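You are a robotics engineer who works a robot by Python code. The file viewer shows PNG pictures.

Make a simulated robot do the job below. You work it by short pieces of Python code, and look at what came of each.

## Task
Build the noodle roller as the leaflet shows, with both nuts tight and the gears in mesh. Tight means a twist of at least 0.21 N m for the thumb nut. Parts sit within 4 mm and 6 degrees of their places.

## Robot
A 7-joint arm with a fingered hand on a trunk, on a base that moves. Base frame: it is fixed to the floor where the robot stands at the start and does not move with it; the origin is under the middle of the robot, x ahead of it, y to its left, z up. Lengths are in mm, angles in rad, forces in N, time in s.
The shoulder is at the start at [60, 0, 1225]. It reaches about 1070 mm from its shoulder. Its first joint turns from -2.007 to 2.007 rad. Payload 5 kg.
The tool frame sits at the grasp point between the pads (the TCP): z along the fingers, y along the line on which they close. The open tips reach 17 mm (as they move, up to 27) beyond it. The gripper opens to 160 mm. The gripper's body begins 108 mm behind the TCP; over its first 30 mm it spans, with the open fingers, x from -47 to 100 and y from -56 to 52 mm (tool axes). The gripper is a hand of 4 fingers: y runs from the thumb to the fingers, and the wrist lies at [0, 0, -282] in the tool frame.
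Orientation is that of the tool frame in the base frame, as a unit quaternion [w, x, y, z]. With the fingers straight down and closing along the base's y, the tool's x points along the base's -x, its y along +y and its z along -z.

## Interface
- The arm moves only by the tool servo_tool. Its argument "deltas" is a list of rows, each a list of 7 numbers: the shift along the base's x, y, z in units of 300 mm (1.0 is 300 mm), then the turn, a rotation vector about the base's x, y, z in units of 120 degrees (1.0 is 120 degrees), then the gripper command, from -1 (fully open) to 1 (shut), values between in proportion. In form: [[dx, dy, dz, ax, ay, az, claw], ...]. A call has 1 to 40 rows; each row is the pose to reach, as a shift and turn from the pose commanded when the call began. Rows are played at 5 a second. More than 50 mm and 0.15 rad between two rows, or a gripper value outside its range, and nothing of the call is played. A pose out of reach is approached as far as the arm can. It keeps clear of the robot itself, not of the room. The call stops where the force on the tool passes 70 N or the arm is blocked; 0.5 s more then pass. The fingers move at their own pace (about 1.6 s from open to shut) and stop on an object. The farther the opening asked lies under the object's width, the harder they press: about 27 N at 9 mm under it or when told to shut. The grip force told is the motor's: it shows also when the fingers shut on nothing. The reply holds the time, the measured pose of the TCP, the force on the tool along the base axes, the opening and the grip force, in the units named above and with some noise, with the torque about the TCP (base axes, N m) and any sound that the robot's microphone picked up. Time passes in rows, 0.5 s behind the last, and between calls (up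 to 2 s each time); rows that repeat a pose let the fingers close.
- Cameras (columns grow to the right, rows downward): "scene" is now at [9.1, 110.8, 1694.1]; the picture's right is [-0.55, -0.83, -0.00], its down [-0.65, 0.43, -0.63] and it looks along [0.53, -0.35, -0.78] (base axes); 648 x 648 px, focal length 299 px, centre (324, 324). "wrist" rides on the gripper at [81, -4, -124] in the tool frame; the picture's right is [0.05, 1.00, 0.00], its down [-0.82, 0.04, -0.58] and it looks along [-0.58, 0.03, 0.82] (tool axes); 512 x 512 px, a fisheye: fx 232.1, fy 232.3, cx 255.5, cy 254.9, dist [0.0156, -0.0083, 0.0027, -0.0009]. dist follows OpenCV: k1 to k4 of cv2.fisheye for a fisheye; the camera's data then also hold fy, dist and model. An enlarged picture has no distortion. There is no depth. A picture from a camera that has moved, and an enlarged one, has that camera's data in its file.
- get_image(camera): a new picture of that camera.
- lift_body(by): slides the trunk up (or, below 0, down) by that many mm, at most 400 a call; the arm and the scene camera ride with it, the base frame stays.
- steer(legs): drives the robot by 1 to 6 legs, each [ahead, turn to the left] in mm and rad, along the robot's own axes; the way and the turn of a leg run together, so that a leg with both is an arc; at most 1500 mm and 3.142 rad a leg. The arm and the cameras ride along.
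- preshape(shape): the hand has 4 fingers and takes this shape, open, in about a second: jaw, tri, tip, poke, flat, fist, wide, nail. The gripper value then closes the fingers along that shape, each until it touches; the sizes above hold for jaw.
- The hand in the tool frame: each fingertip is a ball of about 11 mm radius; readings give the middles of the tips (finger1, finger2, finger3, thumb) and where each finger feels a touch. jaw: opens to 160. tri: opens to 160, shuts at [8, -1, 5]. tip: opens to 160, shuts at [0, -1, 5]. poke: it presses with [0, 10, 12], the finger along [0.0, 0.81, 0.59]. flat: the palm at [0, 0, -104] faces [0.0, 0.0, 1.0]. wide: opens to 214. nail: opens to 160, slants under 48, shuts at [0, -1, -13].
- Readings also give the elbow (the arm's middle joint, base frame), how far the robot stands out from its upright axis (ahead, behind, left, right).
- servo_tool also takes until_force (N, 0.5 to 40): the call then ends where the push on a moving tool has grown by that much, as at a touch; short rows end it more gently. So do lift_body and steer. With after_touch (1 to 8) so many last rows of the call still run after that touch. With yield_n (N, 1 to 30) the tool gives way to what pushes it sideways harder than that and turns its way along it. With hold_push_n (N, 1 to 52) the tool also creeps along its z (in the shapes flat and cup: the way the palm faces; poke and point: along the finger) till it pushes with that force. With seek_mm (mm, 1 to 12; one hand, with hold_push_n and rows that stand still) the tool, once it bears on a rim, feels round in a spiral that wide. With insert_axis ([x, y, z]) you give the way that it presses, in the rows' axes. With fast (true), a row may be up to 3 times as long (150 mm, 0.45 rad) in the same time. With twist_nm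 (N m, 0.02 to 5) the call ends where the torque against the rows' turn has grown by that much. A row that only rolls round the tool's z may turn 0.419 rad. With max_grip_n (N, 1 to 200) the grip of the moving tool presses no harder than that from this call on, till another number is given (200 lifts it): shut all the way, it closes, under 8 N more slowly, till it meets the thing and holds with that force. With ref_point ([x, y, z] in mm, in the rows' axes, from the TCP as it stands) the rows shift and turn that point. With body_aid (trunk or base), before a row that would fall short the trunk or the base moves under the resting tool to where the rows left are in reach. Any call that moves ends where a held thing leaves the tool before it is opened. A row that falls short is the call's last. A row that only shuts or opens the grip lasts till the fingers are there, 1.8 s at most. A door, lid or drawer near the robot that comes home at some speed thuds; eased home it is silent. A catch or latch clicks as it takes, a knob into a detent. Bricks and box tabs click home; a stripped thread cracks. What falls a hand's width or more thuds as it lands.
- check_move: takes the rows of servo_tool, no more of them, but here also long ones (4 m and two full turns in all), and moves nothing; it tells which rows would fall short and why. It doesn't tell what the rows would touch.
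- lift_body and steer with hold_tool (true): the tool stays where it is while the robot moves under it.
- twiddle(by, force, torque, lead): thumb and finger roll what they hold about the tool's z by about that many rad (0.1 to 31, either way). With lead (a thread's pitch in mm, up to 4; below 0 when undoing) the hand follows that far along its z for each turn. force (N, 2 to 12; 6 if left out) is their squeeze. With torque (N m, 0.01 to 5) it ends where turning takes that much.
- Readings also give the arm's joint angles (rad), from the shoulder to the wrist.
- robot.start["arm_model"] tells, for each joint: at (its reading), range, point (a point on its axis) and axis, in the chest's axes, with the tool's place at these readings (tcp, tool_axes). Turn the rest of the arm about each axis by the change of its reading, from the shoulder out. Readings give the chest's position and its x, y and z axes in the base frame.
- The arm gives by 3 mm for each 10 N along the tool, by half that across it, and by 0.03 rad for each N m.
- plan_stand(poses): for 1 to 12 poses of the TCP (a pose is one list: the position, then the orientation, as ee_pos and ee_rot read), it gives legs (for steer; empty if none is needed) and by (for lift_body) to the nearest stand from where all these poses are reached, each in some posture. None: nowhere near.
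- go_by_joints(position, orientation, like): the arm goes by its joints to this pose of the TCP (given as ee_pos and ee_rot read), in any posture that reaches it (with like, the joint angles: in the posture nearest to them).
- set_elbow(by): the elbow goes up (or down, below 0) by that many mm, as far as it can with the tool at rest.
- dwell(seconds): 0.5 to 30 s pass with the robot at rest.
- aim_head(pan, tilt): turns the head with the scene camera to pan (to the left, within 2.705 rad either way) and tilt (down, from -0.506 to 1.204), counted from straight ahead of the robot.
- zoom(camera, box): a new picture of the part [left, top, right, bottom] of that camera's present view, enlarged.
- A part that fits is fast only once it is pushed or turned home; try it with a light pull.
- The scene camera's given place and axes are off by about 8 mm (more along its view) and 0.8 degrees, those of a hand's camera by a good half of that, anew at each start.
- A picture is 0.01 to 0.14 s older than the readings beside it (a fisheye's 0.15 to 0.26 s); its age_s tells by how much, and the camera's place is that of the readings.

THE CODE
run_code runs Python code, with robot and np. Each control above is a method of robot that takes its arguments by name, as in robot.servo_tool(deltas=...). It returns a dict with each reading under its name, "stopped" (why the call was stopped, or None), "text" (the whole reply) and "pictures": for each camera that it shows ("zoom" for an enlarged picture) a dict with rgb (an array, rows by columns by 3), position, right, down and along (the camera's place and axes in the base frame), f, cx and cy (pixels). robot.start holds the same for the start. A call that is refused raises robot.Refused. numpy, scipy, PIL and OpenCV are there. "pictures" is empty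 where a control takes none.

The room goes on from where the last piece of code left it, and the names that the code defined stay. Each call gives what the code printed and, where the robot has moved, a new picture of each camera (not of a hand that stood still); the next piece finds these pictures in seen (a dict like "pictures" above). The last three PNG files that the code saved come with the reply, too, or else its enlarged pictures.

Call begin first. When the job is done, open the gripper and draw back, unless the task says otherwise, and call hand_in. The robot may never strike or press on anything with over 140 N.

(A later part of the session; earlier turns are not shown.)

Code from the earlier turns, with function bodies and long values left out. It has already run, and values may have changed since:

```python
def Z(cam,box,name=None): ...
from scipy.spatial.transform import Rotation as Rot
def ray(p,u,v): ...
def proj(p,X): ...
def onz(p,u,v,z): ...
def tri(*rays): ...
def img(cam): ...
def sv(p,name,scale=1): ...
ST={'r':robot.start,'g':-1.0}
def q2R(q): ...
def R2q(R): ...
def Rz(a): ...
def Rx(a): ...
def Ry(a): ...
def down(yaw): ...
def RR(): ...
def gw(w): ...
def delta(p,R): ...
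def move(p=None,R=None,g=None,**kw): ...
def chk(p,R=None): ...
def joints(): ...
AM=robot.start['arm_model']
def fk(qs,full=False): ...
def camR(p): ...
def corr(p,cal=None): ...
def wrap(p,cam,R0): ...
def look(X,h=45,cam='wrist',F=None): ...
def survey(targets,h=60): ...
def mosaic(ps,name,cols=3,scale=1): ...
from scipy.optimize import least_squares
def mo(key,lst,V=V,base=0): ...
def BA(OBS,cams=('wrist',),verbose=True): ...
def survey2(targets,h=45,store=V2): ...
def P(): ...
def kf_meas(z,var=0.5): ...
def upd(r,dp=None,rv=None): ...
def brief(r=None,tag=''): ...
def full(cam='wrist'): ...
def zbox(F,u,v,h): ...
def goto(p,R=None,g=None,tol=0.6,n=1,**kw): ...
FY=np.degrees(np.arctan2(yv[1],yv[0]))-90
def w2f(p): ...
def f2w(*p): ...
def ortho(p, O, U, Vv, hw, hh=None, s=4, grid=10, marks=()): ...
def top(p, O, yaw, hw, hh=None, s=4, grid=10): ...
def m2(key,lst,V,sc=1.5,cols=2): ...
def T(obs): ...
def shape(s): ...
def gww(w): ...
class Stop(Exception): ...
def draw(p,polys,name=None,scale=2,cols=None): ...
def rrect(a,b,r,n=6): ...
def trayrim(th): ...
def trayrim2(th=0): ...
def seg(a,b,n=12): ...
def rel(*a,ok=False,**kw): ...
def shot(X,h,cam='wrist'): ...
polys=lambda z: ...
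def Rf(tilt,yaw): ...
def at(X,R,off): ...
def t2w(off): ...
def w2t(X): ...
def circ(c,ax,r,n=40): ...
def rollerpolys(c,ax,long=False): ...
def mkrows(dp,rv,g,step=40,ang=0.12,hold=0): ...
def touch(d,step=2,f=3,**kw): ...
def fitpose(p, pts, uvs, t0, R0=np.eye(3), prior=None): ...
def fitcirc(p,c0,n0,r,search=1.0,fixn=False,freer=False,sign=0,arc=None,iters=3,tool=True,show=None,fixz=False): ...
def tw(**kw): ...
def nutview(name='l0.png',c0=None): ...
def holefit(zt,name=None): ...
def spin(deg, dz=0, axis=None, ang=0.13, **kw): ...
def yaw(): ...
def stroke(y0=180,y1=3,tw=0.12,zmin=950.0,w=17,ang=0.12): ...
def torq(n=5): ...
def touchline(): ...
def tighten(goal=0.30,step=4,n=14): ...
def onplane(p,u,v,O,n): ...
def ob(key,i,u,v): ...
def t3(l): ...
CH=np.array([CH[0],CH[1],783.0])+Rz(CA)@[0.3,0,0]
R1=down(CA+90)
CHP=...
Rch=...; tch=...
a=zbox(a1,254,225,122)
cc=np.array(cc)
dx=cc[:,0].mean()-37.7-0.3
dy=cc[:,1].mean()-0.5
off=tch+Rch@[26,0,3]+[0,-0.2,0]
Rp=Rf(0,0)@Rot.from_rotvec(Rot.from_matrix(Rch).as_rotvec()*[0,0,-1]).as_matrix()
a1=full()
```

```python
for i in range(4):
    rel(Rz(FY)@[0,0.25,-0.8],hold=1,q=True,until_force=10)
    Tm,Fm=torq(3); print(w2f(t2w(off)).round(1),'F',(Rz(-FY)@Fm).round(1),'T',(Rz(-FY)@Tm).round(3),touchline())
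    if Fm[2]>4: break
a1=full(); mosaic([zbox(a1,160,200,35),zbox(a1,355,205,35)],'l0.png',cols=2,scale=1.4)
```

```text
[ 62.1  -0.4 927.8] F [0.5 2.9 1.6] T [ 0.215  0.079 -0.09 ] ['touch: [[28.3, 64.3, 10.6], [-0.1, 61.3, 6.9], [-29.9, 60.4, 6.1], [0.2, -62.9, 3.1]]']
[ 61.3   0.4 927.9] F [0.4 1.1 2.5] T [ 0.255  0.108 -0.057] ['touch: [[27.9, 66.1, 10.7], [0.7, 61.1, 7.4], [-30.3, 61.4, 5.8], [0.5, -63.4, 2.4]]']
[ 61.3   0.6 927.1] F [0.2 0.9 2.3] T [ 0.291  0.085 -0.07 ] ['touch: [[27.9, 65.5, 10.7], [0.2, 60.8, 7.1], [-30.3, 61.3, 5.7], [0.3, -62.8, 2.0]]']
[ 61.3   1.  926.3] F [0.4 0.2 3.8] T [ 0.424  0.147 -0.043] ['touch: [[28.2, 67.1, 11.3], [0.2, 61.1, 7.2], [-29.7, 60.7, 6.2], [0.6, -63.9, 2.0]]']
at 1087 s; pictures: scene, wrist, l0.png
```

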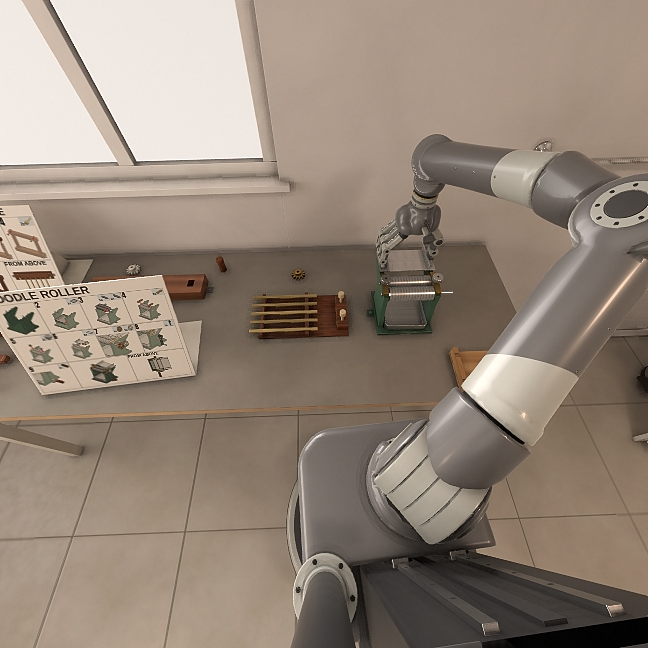

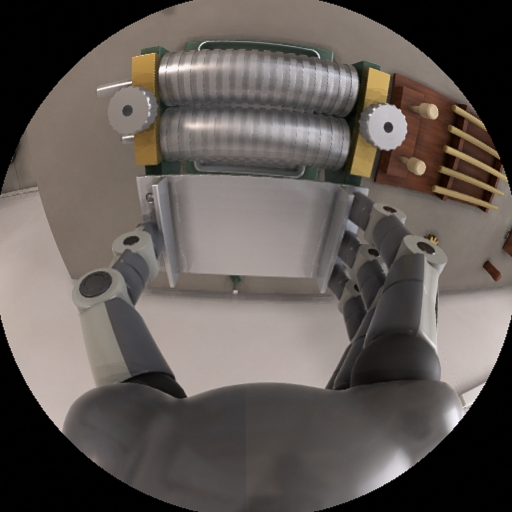

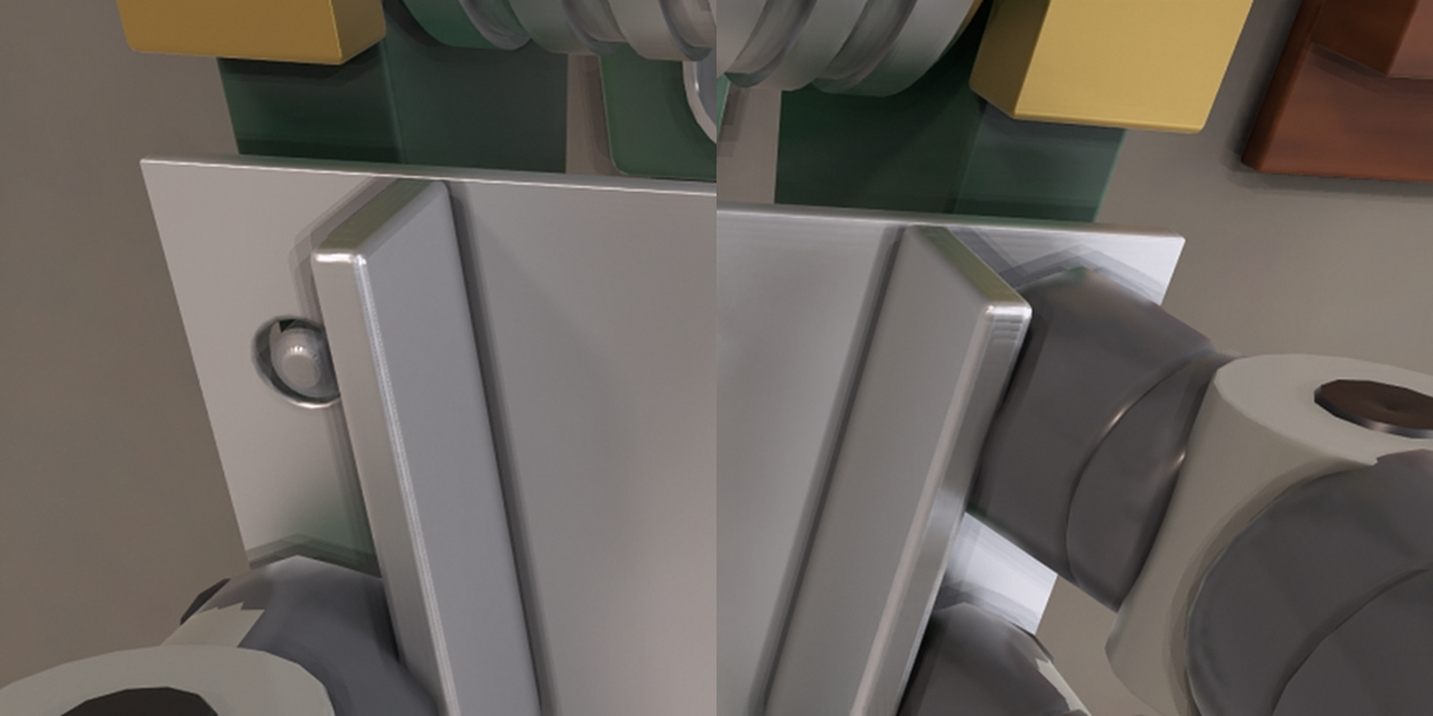

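```python
rel((0,0,0.7),hold=1)
rel(g=gw(138),hold=3)
rel((0,0,45),step=8,until_force=4)
a=shot(f2w(70,0,921),120)
sv(top(a,f2w(75,0,921),FY,100,60,s=7),'l0.png')
sv(look(f2w(62,0,925),40,'scene'),'l1.png',1.5)
```

```text
t 1087.2 p [ 687.3 -730.7  947.5] q [0.002, 0.062, 0.998, 0.002] F [0.8, 0.6, 3.4] T [0.33, 0.06, -0.09] w 117.0 gf 19.8 | stop: None | touch: [[27.7, 66.2, 11.2], [0.0, 61.2, 7.6], [-29.7, 61.0, 5.8], [0.0, -62.7, 1.9]]
 t 1089.6 p [ 687.3 -730.7  947.5] q [0.002, 0.062, 0.998, 0.002] F [0.5, 0.0, 0.2] T [0.04, 0.0, 0.04] w 138.6 gf 0.1 | stop: None | mean force: [-0.03, 0.0, -0.21]
 t 1092.0 p [ 687.9 -730.1  991.9] q [0.001, 0.063, 0.998, -0.002] F [-0.1, -0.3, -1.0] T [0.03, -0.02, -0.02] w 138.6 gf 0.1 | stop: None |
at 1093 s; pictures: scene, wrist, l0.png, l1.png
```

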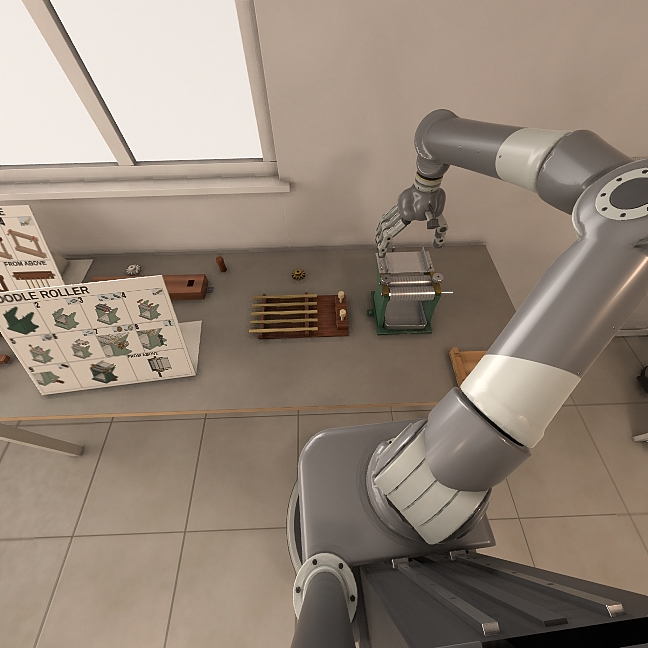

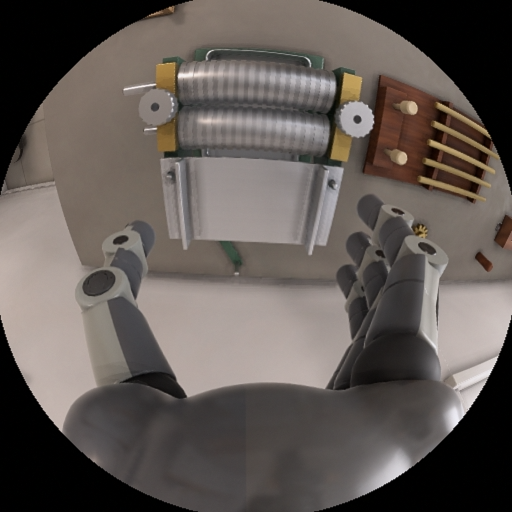

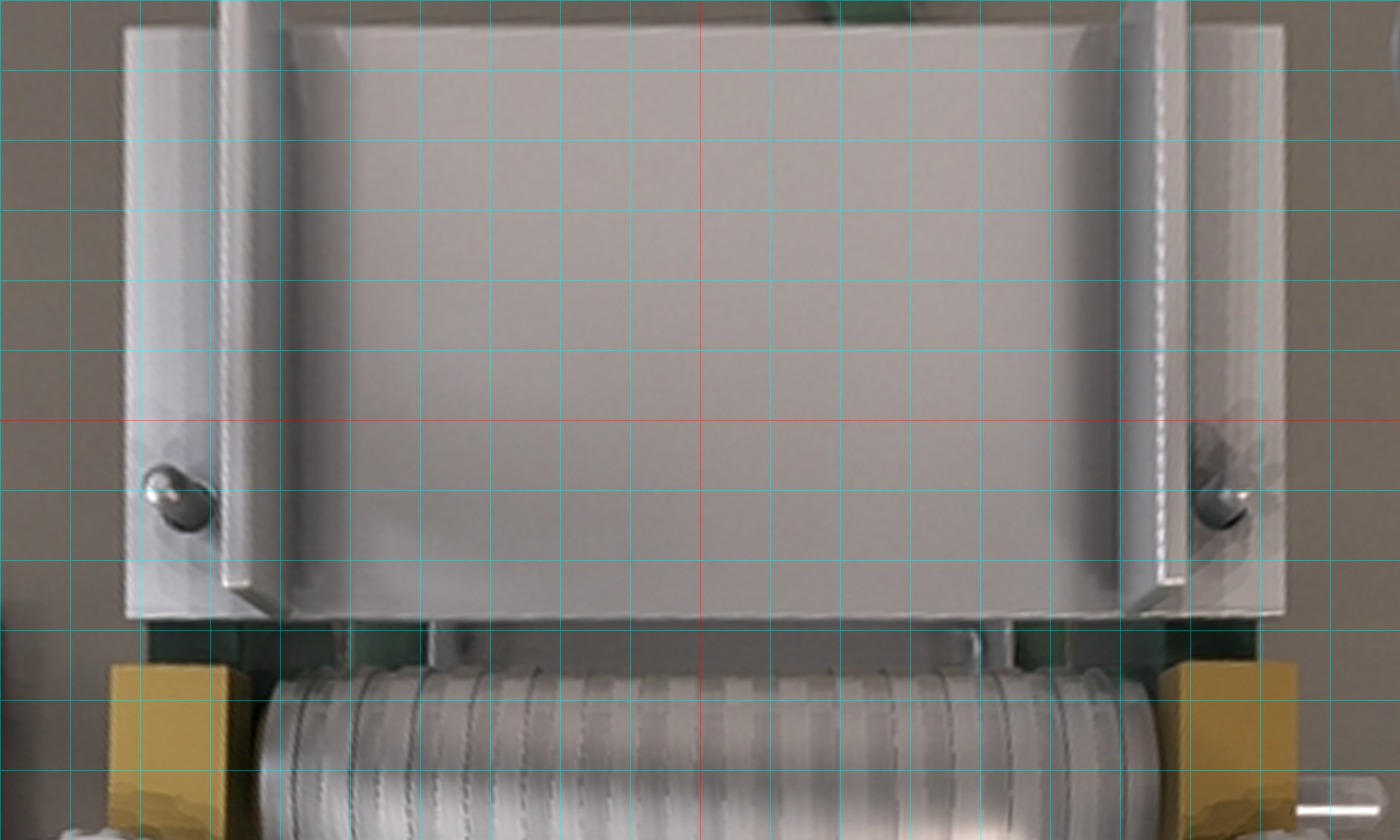

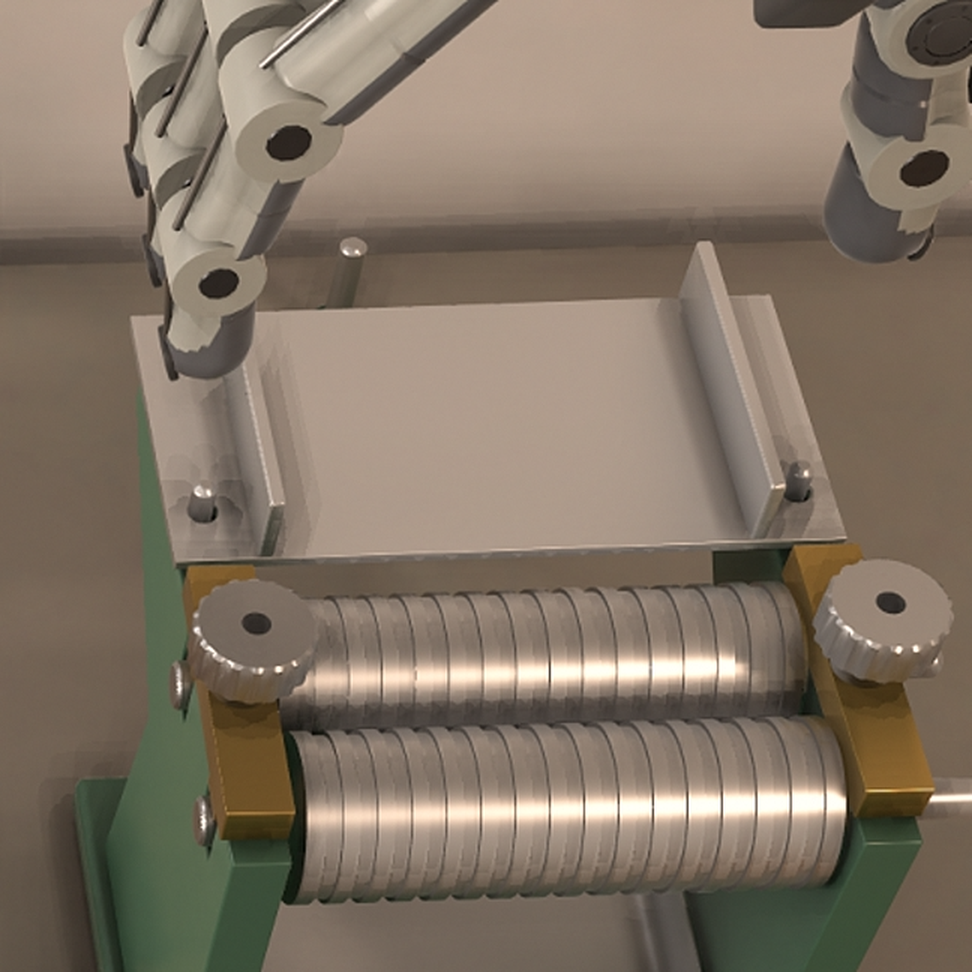

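```python
goto(f2w(88,60,1030),Rf(0,60),n=0,g=-1)
BG=np.array([807,-408,795.]); CR=np.array([815,-790,795.])
V10=[]
for p,R in [([720,-420,960],down(150)),([740,-410,870],Ry(-25)@down(175)),([770,-340,880],down(100))]:
    if len(V10)==0: goto([690,-500,1030],down(110),n=0)
    goto(p,R,until_force=5); V10.append(shot(BG,42)); joints()
mosaic(V10,'l0.png')
sv(look(BG,18,'scene'),'l1.png')
```

```text
t 1095.7 p [ 694.6 -672.9 1029.2] q [0.0, -0.446, 0.895, -0.002] F [-0.6, 0.8, -0.2] T [0.03, 0.01, -0.01] w 159.9 gf 0.1 | stop: None | 
 t 1098.6 p [ 689.3 -499.7 1030.9] q [0.005, 0.819, -0.574, -0.003] F [0.0, 0.5, -0.3] T [0.0, -0.03, 0.01] w 159.9 gf 0.1 | stop: None | 
 t 1104.5 p [ 719.4 -419.9  959.8] q [0.001, 0.965, -0.261, -0.001] F [0.5, 0.4, -0.4] T [0.02, 0.01, 0.01] w 159.9 gf 0.1 | stop: None | 
J [0.51, 1.403, 1.649, 1.477, 2.419, -2.049, 0.567] elbow [454.5, -709.6, 1199.8] trunk [-742.0, 248.0] xy [51.5, -533.7, -0.056] out [764.0, 302.0, 345.0, 345.0]
 t 1110.0 p [ 740.9 -409.5  870.1] q [-0.006, 0.975, -0.043, 0.217] F [0.5, -0.2, -0.6] T [0.0, -0.01, 0.04] w 159.9 gf 0.0 | stop: None | 
J [0.635, 1.712, 1.662, 1.868, 1.644, -1.847, 0.246] elbow [431.5, -749.5, 1077.4] trunk [-742.0, 248.0] xy [51.5, -533.7, -0.056] out [726.0, 302.0, 345.0, 345.0]
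 t 1115.8 p [ 770.2 -340.2  880. ] q [0.001, 0.766, -0.643, 0.0] F [-0.4, -0.1, 0.3] T [0.0, 0.0, -0.01] w 159.9 gf 0.2 | stop: None | 
J [0.258, 1.538, 1.573, 1.201, 2.229, -1.934, 1.337] elbow [488.4, -619.5, 1154.1] trunk [-752.0, 238.0] xy [51.5, -533.7, -0.056] out [815.0, 302.0, 345.0, 345.0]
at 1116 s; pictures: scene, wrist, l0.png, l1.png
```

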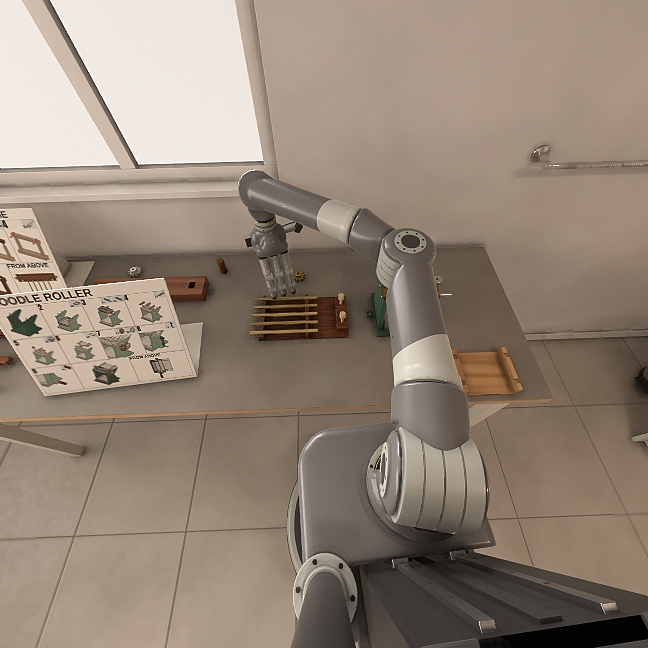

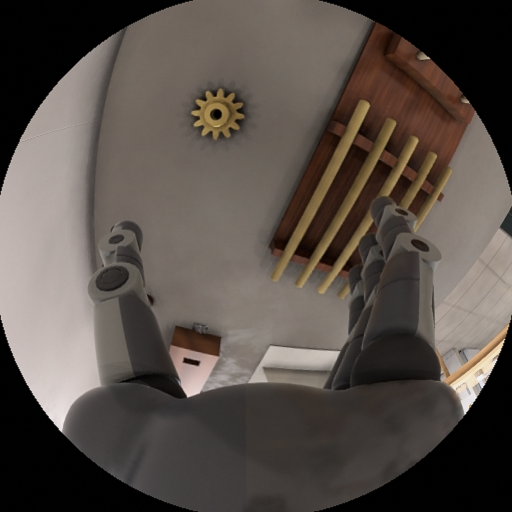

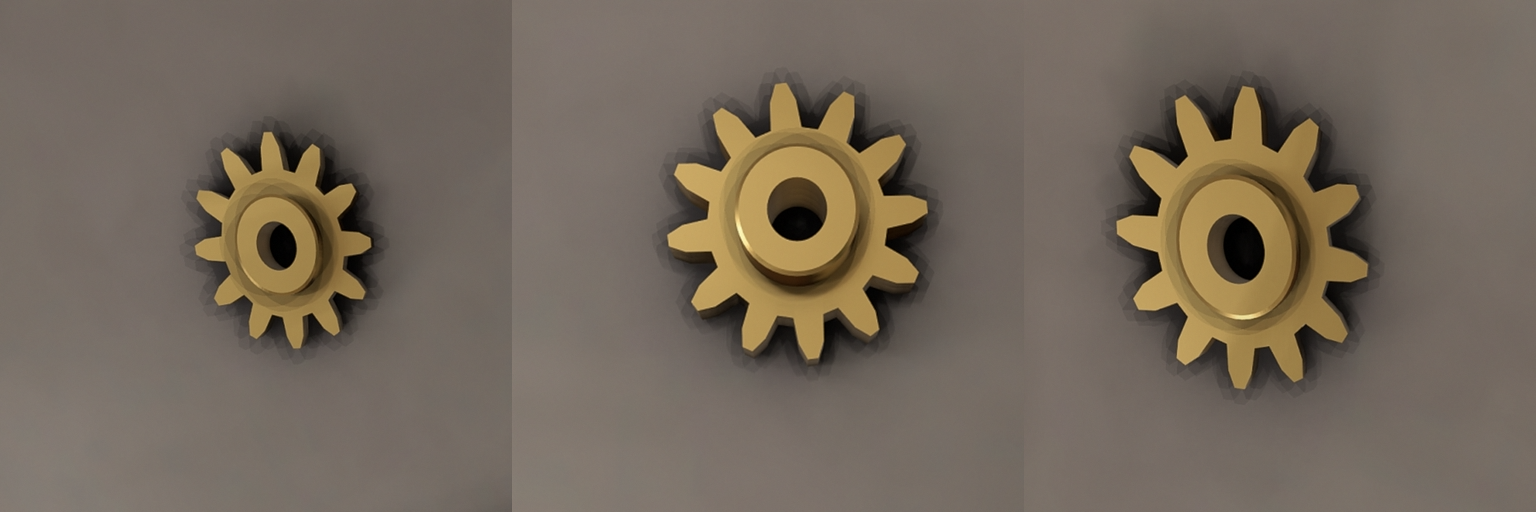

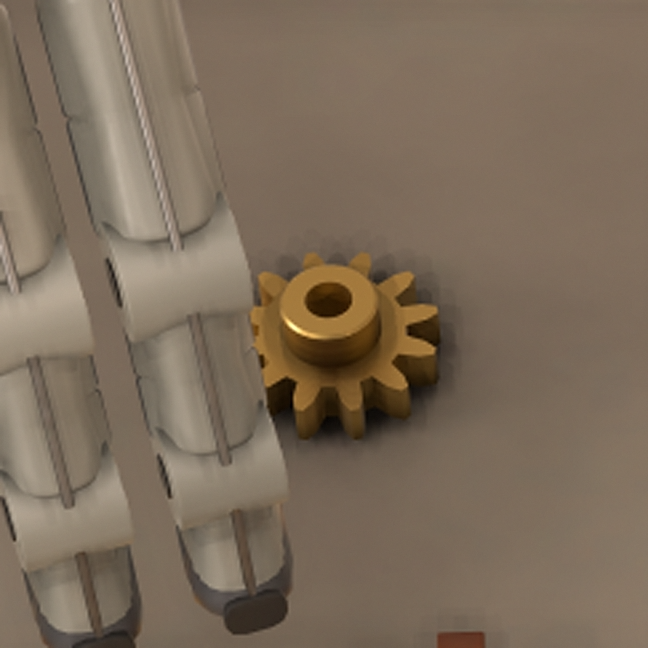

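```python
upd(robot.set_elbow(by=200)); joints()
def t10(l): return T([(V10[int(u//512)],u%512,v) for u,v in l])
BG,e=t10([(276,246),(797,209),(1236,248)]); print('hub top',BG,e)
for z in [788,790,792]:
    print(z,[ (np.mean([onz(corr(V10[i]),u-512*i,v,z) for u,v in l],0)-BG).round(1) for i,l in enumerate([[(267,132),(296,348),(195,249),(371,243)],[(781,84),(812,360),(668,241),(927,207)],[(1248,87),(1241,389),(1116,227),(1368,269)]])])
mosaic([top(v,[BG[0],BG[1],790],0,28,s=9,grid=5) for v in V10],'l0.png')
mosaic([top(v,BG,0,14,s=18,grid=2) for v in V10],'l1.png')
```

```text
J [0.024, 1.052, 0.691, 1.201, 2.843, -1.309, 0.834] elbow [459.9, -540.3, 1308.4] trunk [-752.0, 238.0] xy [51.5, -533.7, -0.056] out [815.0, 302.0, 345.0, 345.0]
hub top [ 818.291 -413.03   799.245] [0.3, 0.4, 0.6]
788 [array([ -0.2,   0.2, -11.2]), array([ -0.2,  -0.1, -11.2]), array([  0.7,   0.2, -11.2])]
790 [array([-0.4, -0.1, -9.2]), array([-0.7, -0.1, -9.2]), array([ 0.5,  0.2, -9.2])]
792 [array([-0.5, -0.3, -7.2]), array([-1.2, -0.1, -7.2]), array([ 0.2,  0.1, -7.2])]
at 1118 s; pictures: scene, wrist, l0.png, l1.png
```

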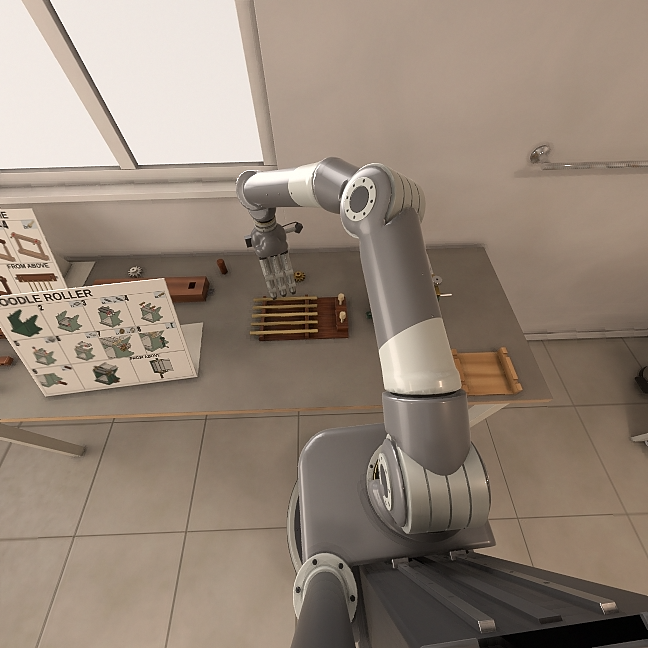

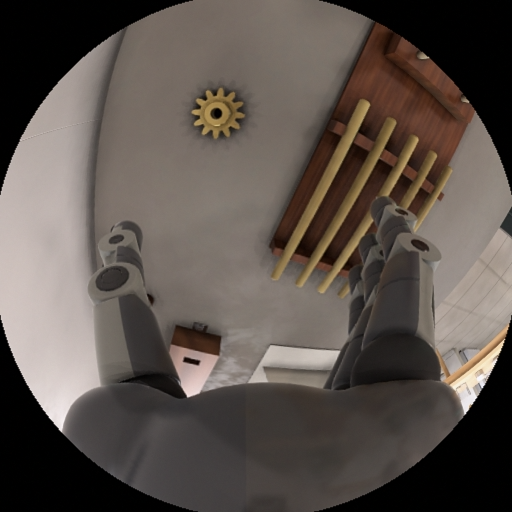

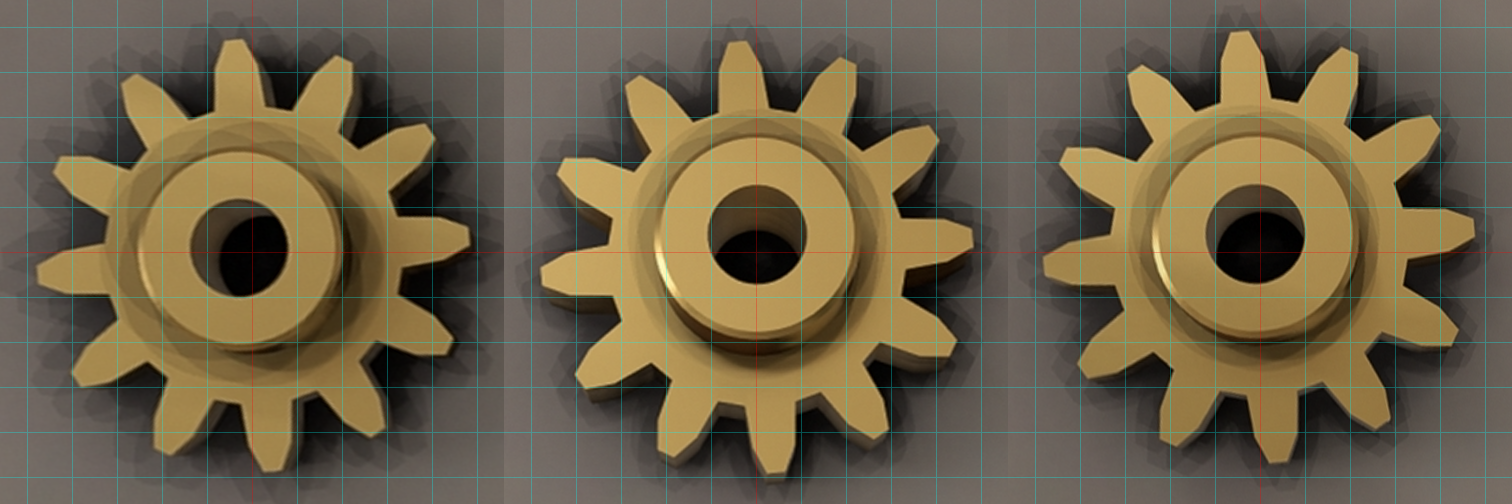

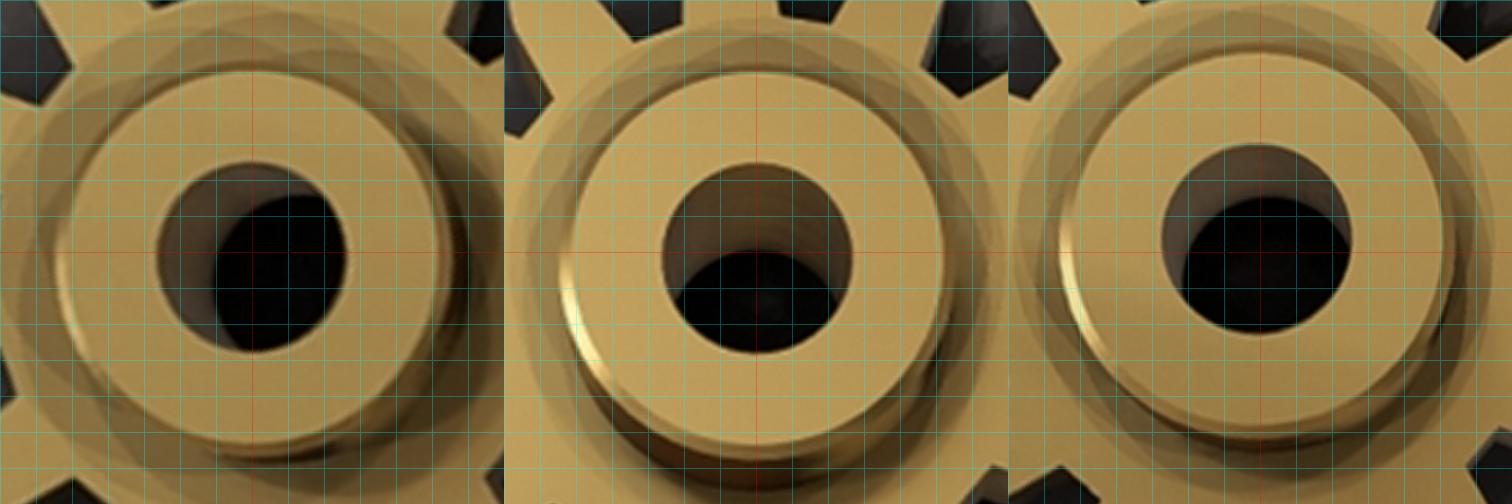

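```python
LO=np.array(AM['range'])[:,0];HI=np.array(AM['range'])[:,1]
def chest(): return np.array(ST['r']['chest position'],float),np.array(ST['r']['chest axes']).T
def fkw(q,ch=None):
    c,Rc=ch or chest(); t,R,pts=fk(q,True); return Rc@t+c,Rc@R,(Rc@pts.T).T+c
def ik(p,R,q0,ch=None,w=0.02):
    def res(q):
        t,Rt,_=fkw(q,ch); return np.r_[(t-p)/100,Rot.from_matrix(Rt@R.T).as_rotvec()*3,w*(q-q0)]
    s=least_squares(res,np.clip(q0,LO+1e-3,HI-1e-3),bounds=(LO,HI)); return s.x,np.linalg.norm(s.fun[:6])
def sols(p,R,ch=None,n=40):
    rng=np.random.default_rng(0); out=[]
    for i in range(n):
        q,e=ik(p,R,rng.uniform(LO,HI),ch,w=0.003)
        if e<0.01: out.append((q,fkw(q,ch)[2][3]))
    out.sort(key=lambda x:-x[1][2])
    for q,el in out[:14]: print(q.round(2),el.round(0))
    return out
def RH(roll=0,pitch=0):
    # tool z along the frame's +y, fingers up, camera to the front; roll about the shaft, pitch lifts the wrist
    return Rz(FY)@Rx(-pitch)@Ry(roll)@Rx(90)@down(0)
print(RH())
o=sols(f2w(-21,-100,906),RH())
```

```text
[[-0.991  0.     0.131]
 [ 0.131  0.     0.991]
 [ 0.     1.    -0.   ]]
[ 0.94  1.46  0.15  0.88 -1.01 -2.86  1.97] [ 327. -859. 1148.]
[ 0.94  1.46  0.15  0.88 -1.01 -2.86  1.97] [ 327. -859. 1148.]
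[ 0.94  1.46  0.15  0.88 -1.01 -2.86  1.97] [ 327. -859. 1148.]
[ 0.94  1.46  0.15  0.88 -0.46  2.86  2.52] [ 327. -859. 1148.]
[ 0.94  1.46  0.15  0.88 -0.46  2.86  2.52] [ 327. -859. 1148.]
[ 0.94  1.46  0.16  0.88 -0.46  2.85  2.54] [ 326. -860. 1148.]
[ 0.95  1.46  0.18  0.88 -1.07 -2.82  1.95] [ 324. -861. 1147.]
[ 0.96  1.47  0.2   0.88 -1.1  -2.8   1.94] [ 322. -862. 1147.]
[ 0.98  1.47  0.26  0.88 -0.44  2.74  2.67] [ 315. -866. 1145.]
[ 0.99  1.47  0.27  0.88 -1.23 -2.73  1.9 ] [ 314. -867. 1145.]
[ 1.08  1.51  0.47  0.88 -1.51 -2.58  1.85] [ 291. -880. 1134.]
[ 1.09  1.51  0.49  0.88 -0.48  2.57  2.91] [ 289. -881. 1133.]
[ 1.11  1.53  0.56  0.88 -1.62 -2.54  1.85] [ 281. -885. 1129.]
[ 1.12  1.53  0.57  0.88 -1.63 -2.53  1.85] [ 280. -885. 1128.]
at 1118 s; pictures: none, as the robot has not moved
```

```python
print(P(), RR().round(3))
joints()
F=full('scene'); sv(F,'scene.png',1.5)
W=full('wrist'); sv(W,'wrist.png',1.5)
```

```text
[ 770.247 -340.35   879.963] [[ 0.173 -0.985 -0.002]
 [-0.985 -0.173  0.001]
 [-0.002  0.001 -1.   ]]
J [0.024, 1.052, 0.691, 1.201, 2.843, -1.309, 0.834] elbow [459.9, -540.3, 1308.4] trunk [-752.0, 238.0] xy [51.5, -533.7, -0.056] out [815.0, 302.0, 345.0, 345.0]
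at 1118 s; pictures: scene.png, wrist.png
```

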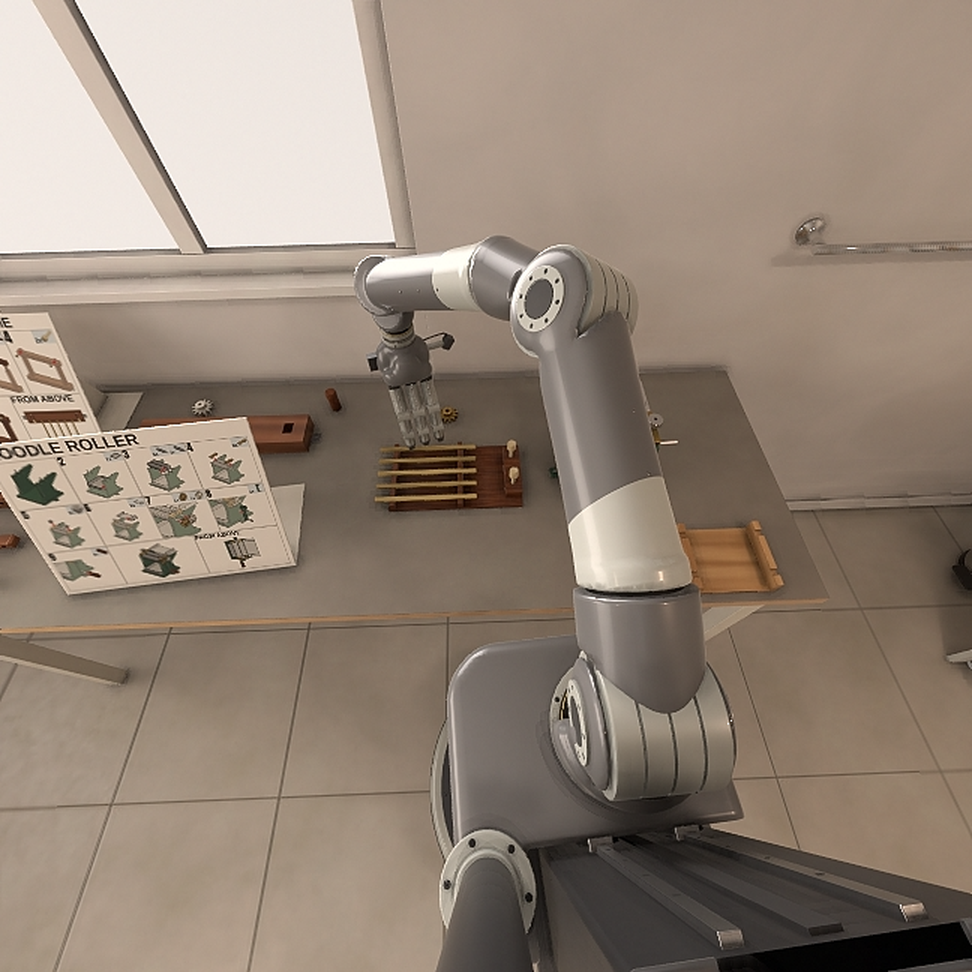

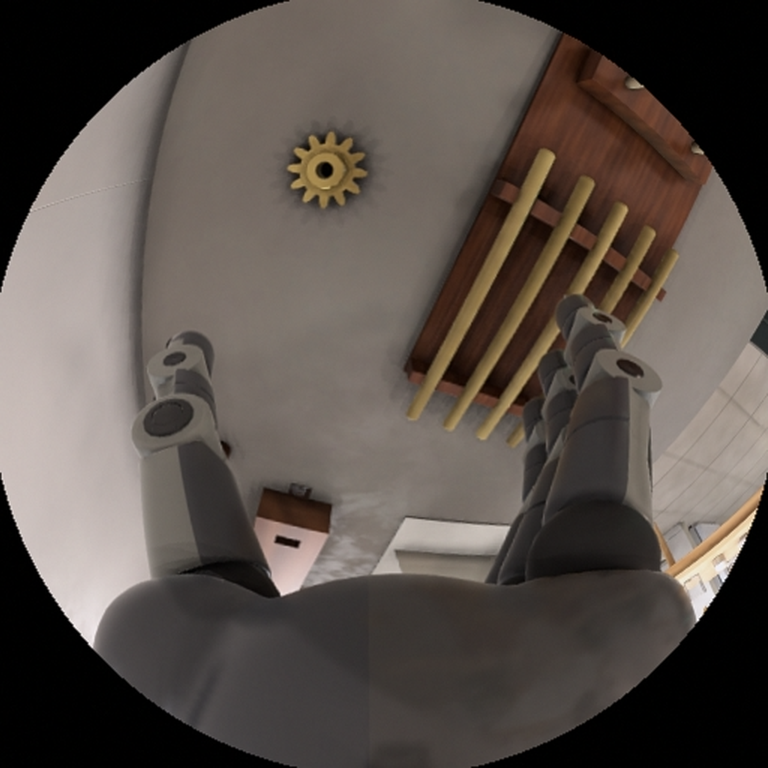

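```python
print(LO,HI)
a=zbox(F,100,345,45); b=zbox(F,155,343,25); c=zbox(F,118,346,22); d=zbox(F,55,378,22); e=zbox(F,108,372,25); f=zbox(F,162,366,25)
mosaic([c['rgb'],b['rgb'],d['rgb'],e['rgb']],'leaf.png',2,1.0)
```

```text
[-1.955 -0.314 -2.566  0.035 -2.862 -2.862 -3.002] [1.955 2.705 2.566 2.566 2.862 2.862 3.002]
at 1118 s; pictures: leaf.png
```

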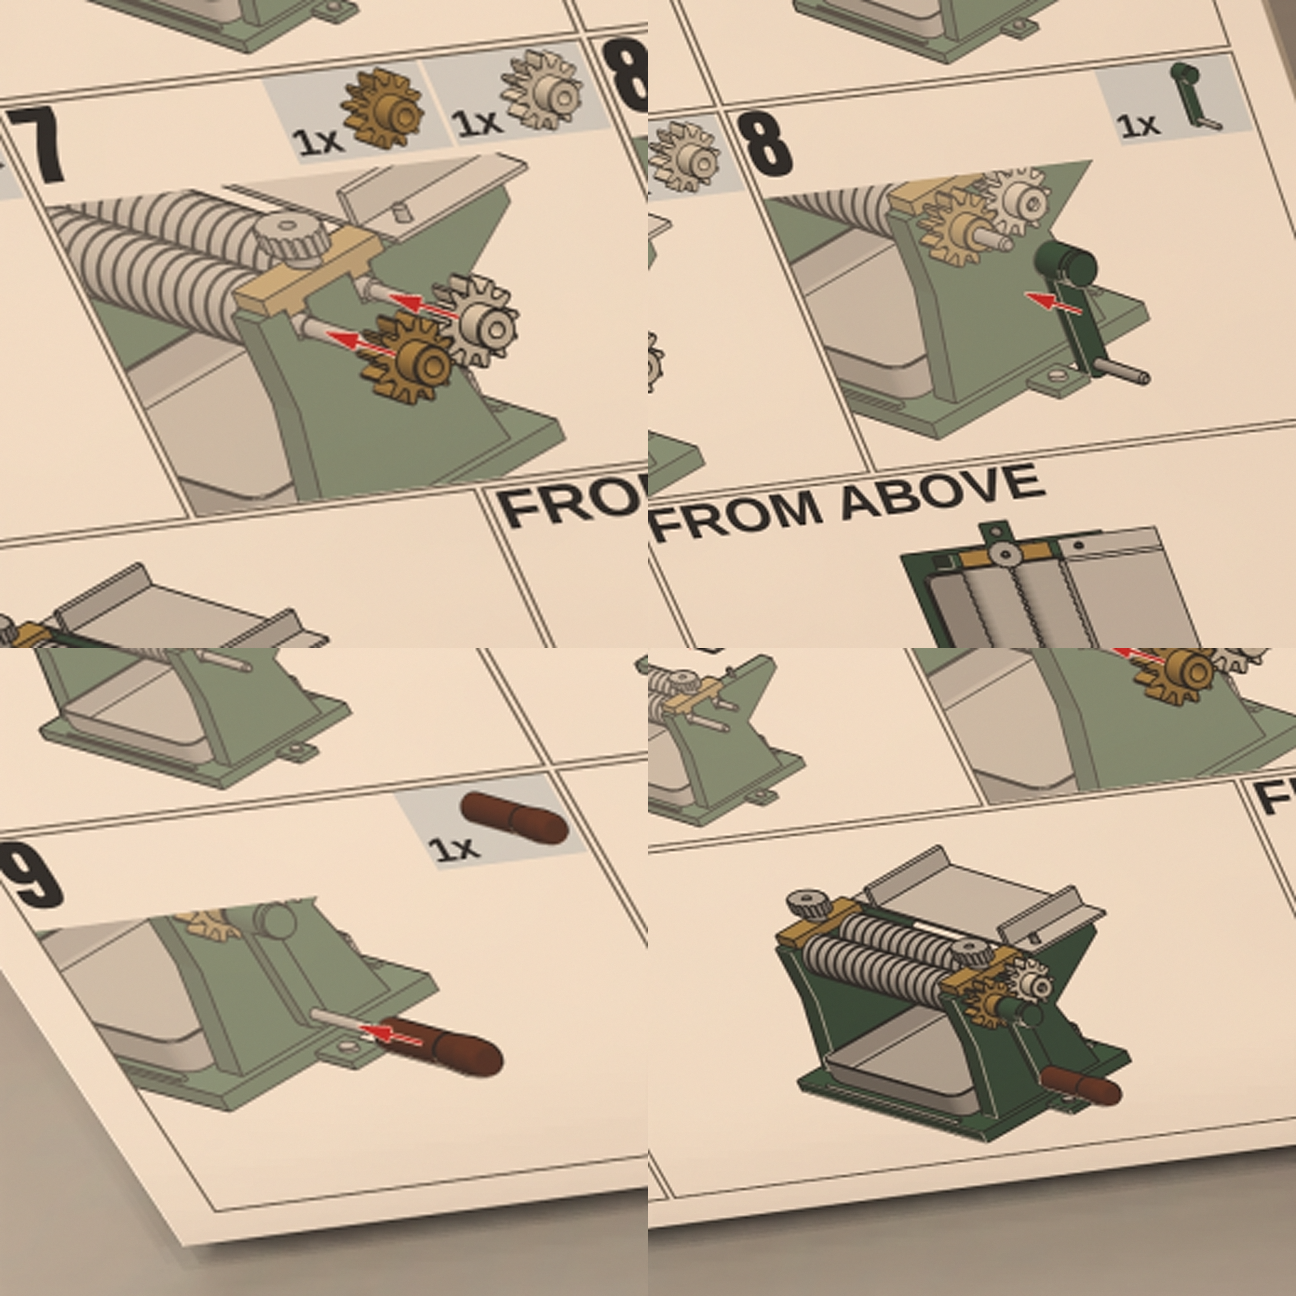

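```python
c,Rc=chest(); bx=np.array(ST['r']['robot x, y, heading']) if 'robot x, y, heading' in ST['r'] else None
print([k for k in ST['r'].keys()])
print(c,Rc.round(3))
print(ST['r']['text'])
```

```text
['stopped', 'text', 'clock', 'ee_pos', 'ee_rot', 'ft_force', 'torque', 'grip_width', 'gripper_force', 'shape', 'fingertips', 'joint angles', 'elbow', 'out of reach, approached as far as the arm can', 'trunk travel left (down, up)', 'robot x, y, heading', 'stands out', 'chest position', 'chest axes', 'head pan, tilt', 'pictures']
[  51.  -532.2 1145. ] [[ 0.998  0.058  0.   ]
 [-0.058  0.998  0.   ]
 [-0.    -0.     1.   ]]
clock: 1118.5
ee_pos: [770.5, -340.6, 880.2]
ee_rot: [0.0, 0.766, -0.643, -0.001]
ft_force: [-0.3, -0.3, 0.4]
torque: [-0.02, 0.03, 0.0]
grip_width: 159.9
gripper_force: 0.0
shape: jaw
fingertips: [[30.5, 91.1, 6.0], [-0.1, 90.1, 6.5], [-30.7, 91.2, 6.9], [0.2, -93.4, 4.1]]
joint angles: [0.024, 1.052, 0.691, 1.201, 2.843, -1.309, 0.834]
elbow: [459.9, -540.3, 1308.4]
out of reach, approached as far as the arm can: row 1
trunk travel left (down, up): [-752.0, 238.0]
robot x, y, heading: [51.5, -533.7, -0.056]
stands out: [815.0, 302.0, 345.0, 345.0]
chest position: [51.0, -532.2, 1145.0]
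chest axes: [[0.9983, -0.058, -0.0001], [0.058, 0.9983, -0.0002], [0.0001, 0.0002, 1.0]]
head pan, tilt: [-0.101, 1.0]
at 1118 s; pictures: none, as the robot has not moved
```

```python
def CH(x,y,h,z=1145): return np.array([x,y,z],float),Rz(np.degrees(h))
def marg(q): return np.min(np.r_[q-LO,HI-q])
def sols2(p,R,ch,n=40,k=6):
    rng=np.random.default_rng(0); out=[]
    for i in range(n):
        q,e=ik(p,R,rng.uniform(LO,HI),ch,w=0.003)
        if e<0.01: out.append((q,fkw(q,ch)[2][3]))
    out.sort(key=lambda x:-x[1][2])
    for q,el in out[:k]: print('  ',q.round(2),el.round(0),'m',marg(q).round(2))
    return out
pg=f2w(-21,-100,906)
print(pg)
for b in [(0,-850,0),(-30,-950,0),(-50,-1050,0),(-50,-950,-0.4),(0,-850,-0.4)]:
    for z in (1145,1000):
        print(b,z); sols2(pg,RH(),CH(*b,z),30,5)
print(robot.start['arm_model'])
```

```text
[ 567.152 -816.504  906.   ]
(0, -850, 0) 1145
   [ 0.39  1.16 -0.11  1.67 -1.06 -2.19  1.05] [ 401. -994. 1265.] m 0.67
   [0.68 1.17 0.24 1.67 0.49 1.83 2.94] [  355. -1076.  1259.] m 0.06
   [ 0.28  1.18 -0.25  1.67 -0.85 -2.37  1.14] [ 415. -961. 1259.] m 0.49
   [0.74 1.19 0.32 1.67 0.47 1.76 3.  ] [  343. -1093.  1254.] m 0.0
   [ 0.78  1.2   0.37  1.67 -1.64 -1.72  0.95] [  335. -1104.  1249.] m 0.9
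(0, -850, 0) 1000
   [ 0.44  0.82 -0.05  1.83 -1.08 -2.2   1.23] [ 340. -984. 1234.] m 0.66
   [0.65 0.84 0.21 1.83 0.52 1.98 3.  ] [  314. -1033.  1231.] m 0.0
   [0.65 0.84 0.21 1.83 0.52 1.98 3.  ] [  314. -1034.  1231.] m 0.0
   [ 0.27  0.84 -0.26  1.83 -0.85 -2.41  1.34] [ 360. -944. 1229.] m 0.45
   [ 0.05  0.92 -0.54  1.83 -0.34 -2.86  1.7 ] [ 386. -888. 1209.] m 0.0
(-30, -950, 0) 1145
   [ 0.22  1.14 -0.08  1.7  -0.97 -2.06  0.98] [  389. -1032.  1269.] m 0.8
   [ 0.1   1.16 -0.23  1.7  -0.77 -2.24  1.08] [ 398. -994. 1264.] m 0.63
   [0.55 1.18 0.32 1.7  0.7  1.65 3.  ] [  354. -1134.  1257.] m 0.0
   [ 0.62  1.21  0.41  1.7  -1.54 -1.57  0.85] [  344. -1154.  1249.] m 0.86
   [ 0.73  1.26  0.55  1.7  -1.72 -1.44  0.86] [  325. -1188.  1231.] m 0.86
(-30, -950, 0) 1000
   [ 0.26  0.81 -0.03  1.86 -1.01 -2.03  1.14] [  327. -1030.  1238.] m 0.71
   [0.38 0.81 0.12 1.86 0.77 1.91 3.  ] [  318. -1060.  1237.] m 0.0
   [ 0.06  0.83 -0.27  1.86 -0.77 -2.26  1.27] [ 340. -980. 1232.] m 0.6
   [ 0.76  0.92  0.59  1.86 -1.56 -1.53  1.02] [  284. -1159.  1208.] m 0.71
   [ 0.78  0.93  0.61  1.86  0.68  1.51 -3.  ] [  281. -1165.  1205.] m 0.0
(-50, -1050, 0) 1145
   [ 0.05  1.14 -0.05  1.7  -0.87 -1.94  0.93] [  378. -1070.  1270.] m 0.87
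   [-0.07  1.16 -0.19  1.7  -0.68 -2.1   1.03] [  379. -1032.  1265.] m 0.76
   [0.36 1.19 0.33 1.7  0.92 1.56 3.  ] [  363. -1170.  1256.] m 0.0
   [ 0.46  1.22  0.45  1.7  -1.44 -1.44  0.75] [  355. -1200.  1244.] m 0.87
   [ 0.62  1.32  0.65  1.7  -1.7  -1.23  0.75] [  336. -1252.  1212.] m 0.87
(-50, -1050, 0) 1000
   [ 0.09  0.81 -0.    1.86 -0.93 -1.88  1.08] [  317. -1077.  1238.] m 0.71
   [ 0.06  0.81 -0.03  1.86  1.01  1.91  3.  ] [  317. -1071.  1238.] m 0.0
   [-0.12  0.83 -0.26  1.86 -0.69 -2.11  1.21] [  321. -1022.  1232.] m 0.71
   [ 0.58  0.94  0.62  1.86 -1.46 -1.37  0.91] [  298. -1213.  1204.] m 0.71
   [ 0.59  0.94  0.63  1.86  0.9   1.36 -3.  ] [  298. -1216.  1202.] m 0.0
(-50, -950, -0.4) 1145
   [-0.32  1.17 -0.18  1.64 -0.79 -2.16  1.09] [  375. -1011.  1259.] m 0.7
   [0.04 1.19 0.26 1.64 0.78 1.69 3.  ] [  347. -1123.  1255.] m 0.0
   [0.04 1.19 0.27 1.64 0.78 1.69 3.  ] [  347. -1123.  1255.] m 0.0
   [ 0.12  1.21  0.37  1.64 -1.46 -1.6   0.87] [  337. -1149.  1247.] m 0.92
   [ 0.22  1.25  0.49  1.64 -1.6  -1.48  0.87] [  325. -1177.  1234.] m 0.92
(-50, -950, -0.4) 1000
   [-0.16  0.84  0.01  1.8   0.83  1.97  3.  ] [  310. -1047.  1230.] m 0.0
   [-0.16  0.84  0.01  1.8   0.83  1.97  3.  ] [  310. -1047.  1230.] m 0.0
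   [-0.34  0.85 -0.22  1.8  -0.79 -2.17  1.26] [  320. -1000.  1227.] m 0.69
   [ 0.27  0.93  0.56  1.8   0.75  1.53 -3.  ] [  278. -1161.  1203.] m 0.0
   [ 0.34  0.97  0.66  1.8  -1.6  -1.44  1.03] [  271. -1183.  1191.] m 0.77
(0, -850, -0.4) 1145
   [-0.15  1.16 -0.22  1.69 -0.88 -2.3   1.1 ] [ 412. -975. 1263.] m 0.56
   [ 0.26  1.17  0.27  1.69 -1.5  -1.77  0.92] [  354. -1094.  1260.] m 0.87
   [0.31 1.19 0.33 1.69 0.52 1.73 3.  ] [  347. -1105.  1256.] m 0.0
   [0.31 1.19 0.33 1.69 0.52 1.73 3.  ] [  347. -1105.  1256.] m 0.0
   [ 0.41  1.22  0.45  1.69 -1.71 -1.62  0.93] [  328. -1133.  1243.] m 0.87
(0, -850, -0.4) 1000
   [0.2  0.83 0.2  1.85 0.57 1.95 3.  ] [  316. -1043.  1234.] m 0.0
   [0.2  0.83 0.2  1.85 0.57 1.95 3.  ] [  316. -1043.  1234.] m 0.0
   [-0.15  0.83 -0.23  1.85 -0.88 -2.34  1.3 ] [ 355. -959. 1232.] m 0.52
   [-0.42  0.92 -0.57  1.85  0.26  2.86  2.25] [ 383. -889. 1209.] m 0.0
   [-0.42  0.92 -0.57  1.85  0.26  2.86  2.25] [ 383. -889. 1209.] m 0.0
{'at': [0.44698, 0.62622, -1.45875, 1.90415, 0.24016, 1.468, 2.15827], 'range': [[-1.95477, 1.95477], [-0.31416, 2.70526], [-2.56563, 2.56563], [0.03491, 2.56563], [-2.86234, 2.86234], [-2.86234, 2.86234], [-3.00197, 3.00197]], 'point': [[60.0, 0.1, -99.9], [60.0, 0.1, 0.1], [121.3, -29.3, 94.1], [250.7, -134.9, 311.0], [202.8, -257.2, 299.3], [68.7, -471.3, 211.9], [68.7, -471.3, 141.9]], 'axis': [[0.0, -0.0001, -1.0], [0.4323, 0.9017, -0.0001], [0.5284, -0.2533, 0.8103], [0.7744, -0.2474, -0.5823], [-0.5017, -0.8009, -0.327], [0.4798, -0.7209, -0.5], [0.0, -0.0002, -1.0]], 'slides': [False, False, False, False, False, False, False], 'tcp': [68.7, -471.3, -69.9], 'tool_axes': [[-1.0, 0.0002, 0.0], [0.0002, 1.0, -0.0002], [0.0, -0.0002, -1.0]]}
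at 1118 s; pictures: none, as the robot has not moved
```

```python
r=rel((0,0,150),step=45); joints()
r=move((560,-450,1080),down(80),step=45); joints()
q,e=ik(np.array([560,-450,1080.]),down(-10),np.array([0,0.6,0,1.5,0,1.5,-1.8])); print(q.round(2),e,fkw(q)[2][3].round(0))
q2,e=ik(np.array([818,-413,780.]),down(-10.1),np.array([0,1.1,0,1.2,0,1.3,-1.8])); print(q2.round(2),e,fkw(q2)[2][3].round(0))
```

```text
t 1120.0 p [ 770.7 -341.2 1031.5] q [0.0, 0.766, -0.643, 0.0] F [0.3, 0.3, 0.3] T [0.0, -0.02, 0.02] w 159.9 gf 0.0 | stop: None | 
J [0.171, 1.061, 1.166, 1.082, 2.773, -1.808, 1.114] elbow [455.0, -576.9, 1318.5] trunk [-752.0, 238.0] xy [51.5, -533.7, -0.056] out [818.0, 302.0, 345.0, 345.0]
 t 1122.3 p [ 560.1 -448.9 1079.7] q [0.001, -0.644, 0.765, -0.002] F [-0.6, 0.1, -0.9] T [0.02, 0.0, -0.01] w 159.9 gf 0.1 | stop: None | 
J [0.92, 0.695, 1.578, 1.943, 2.861, -1.534, 1.464] elbow [281.2, -717.9, 1443.4] trunk [-752.0, 238.0] xy [51.5, -533.7, -0.056] out [612.0, 302.0, 345.0, 345.0]
[-0.18  0.15  0.07  1.94 -0.36  1.25 -1.54] 0.0002045831273209971 [ 205. -521. 1519.]
[-0.3   1.18 -0.14  1.   -0.15  1.13 -1.61] 8.81446304986785e-05 [ 474. -452. 1253.]
at 1122 s; pictures: scene, wrist
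```

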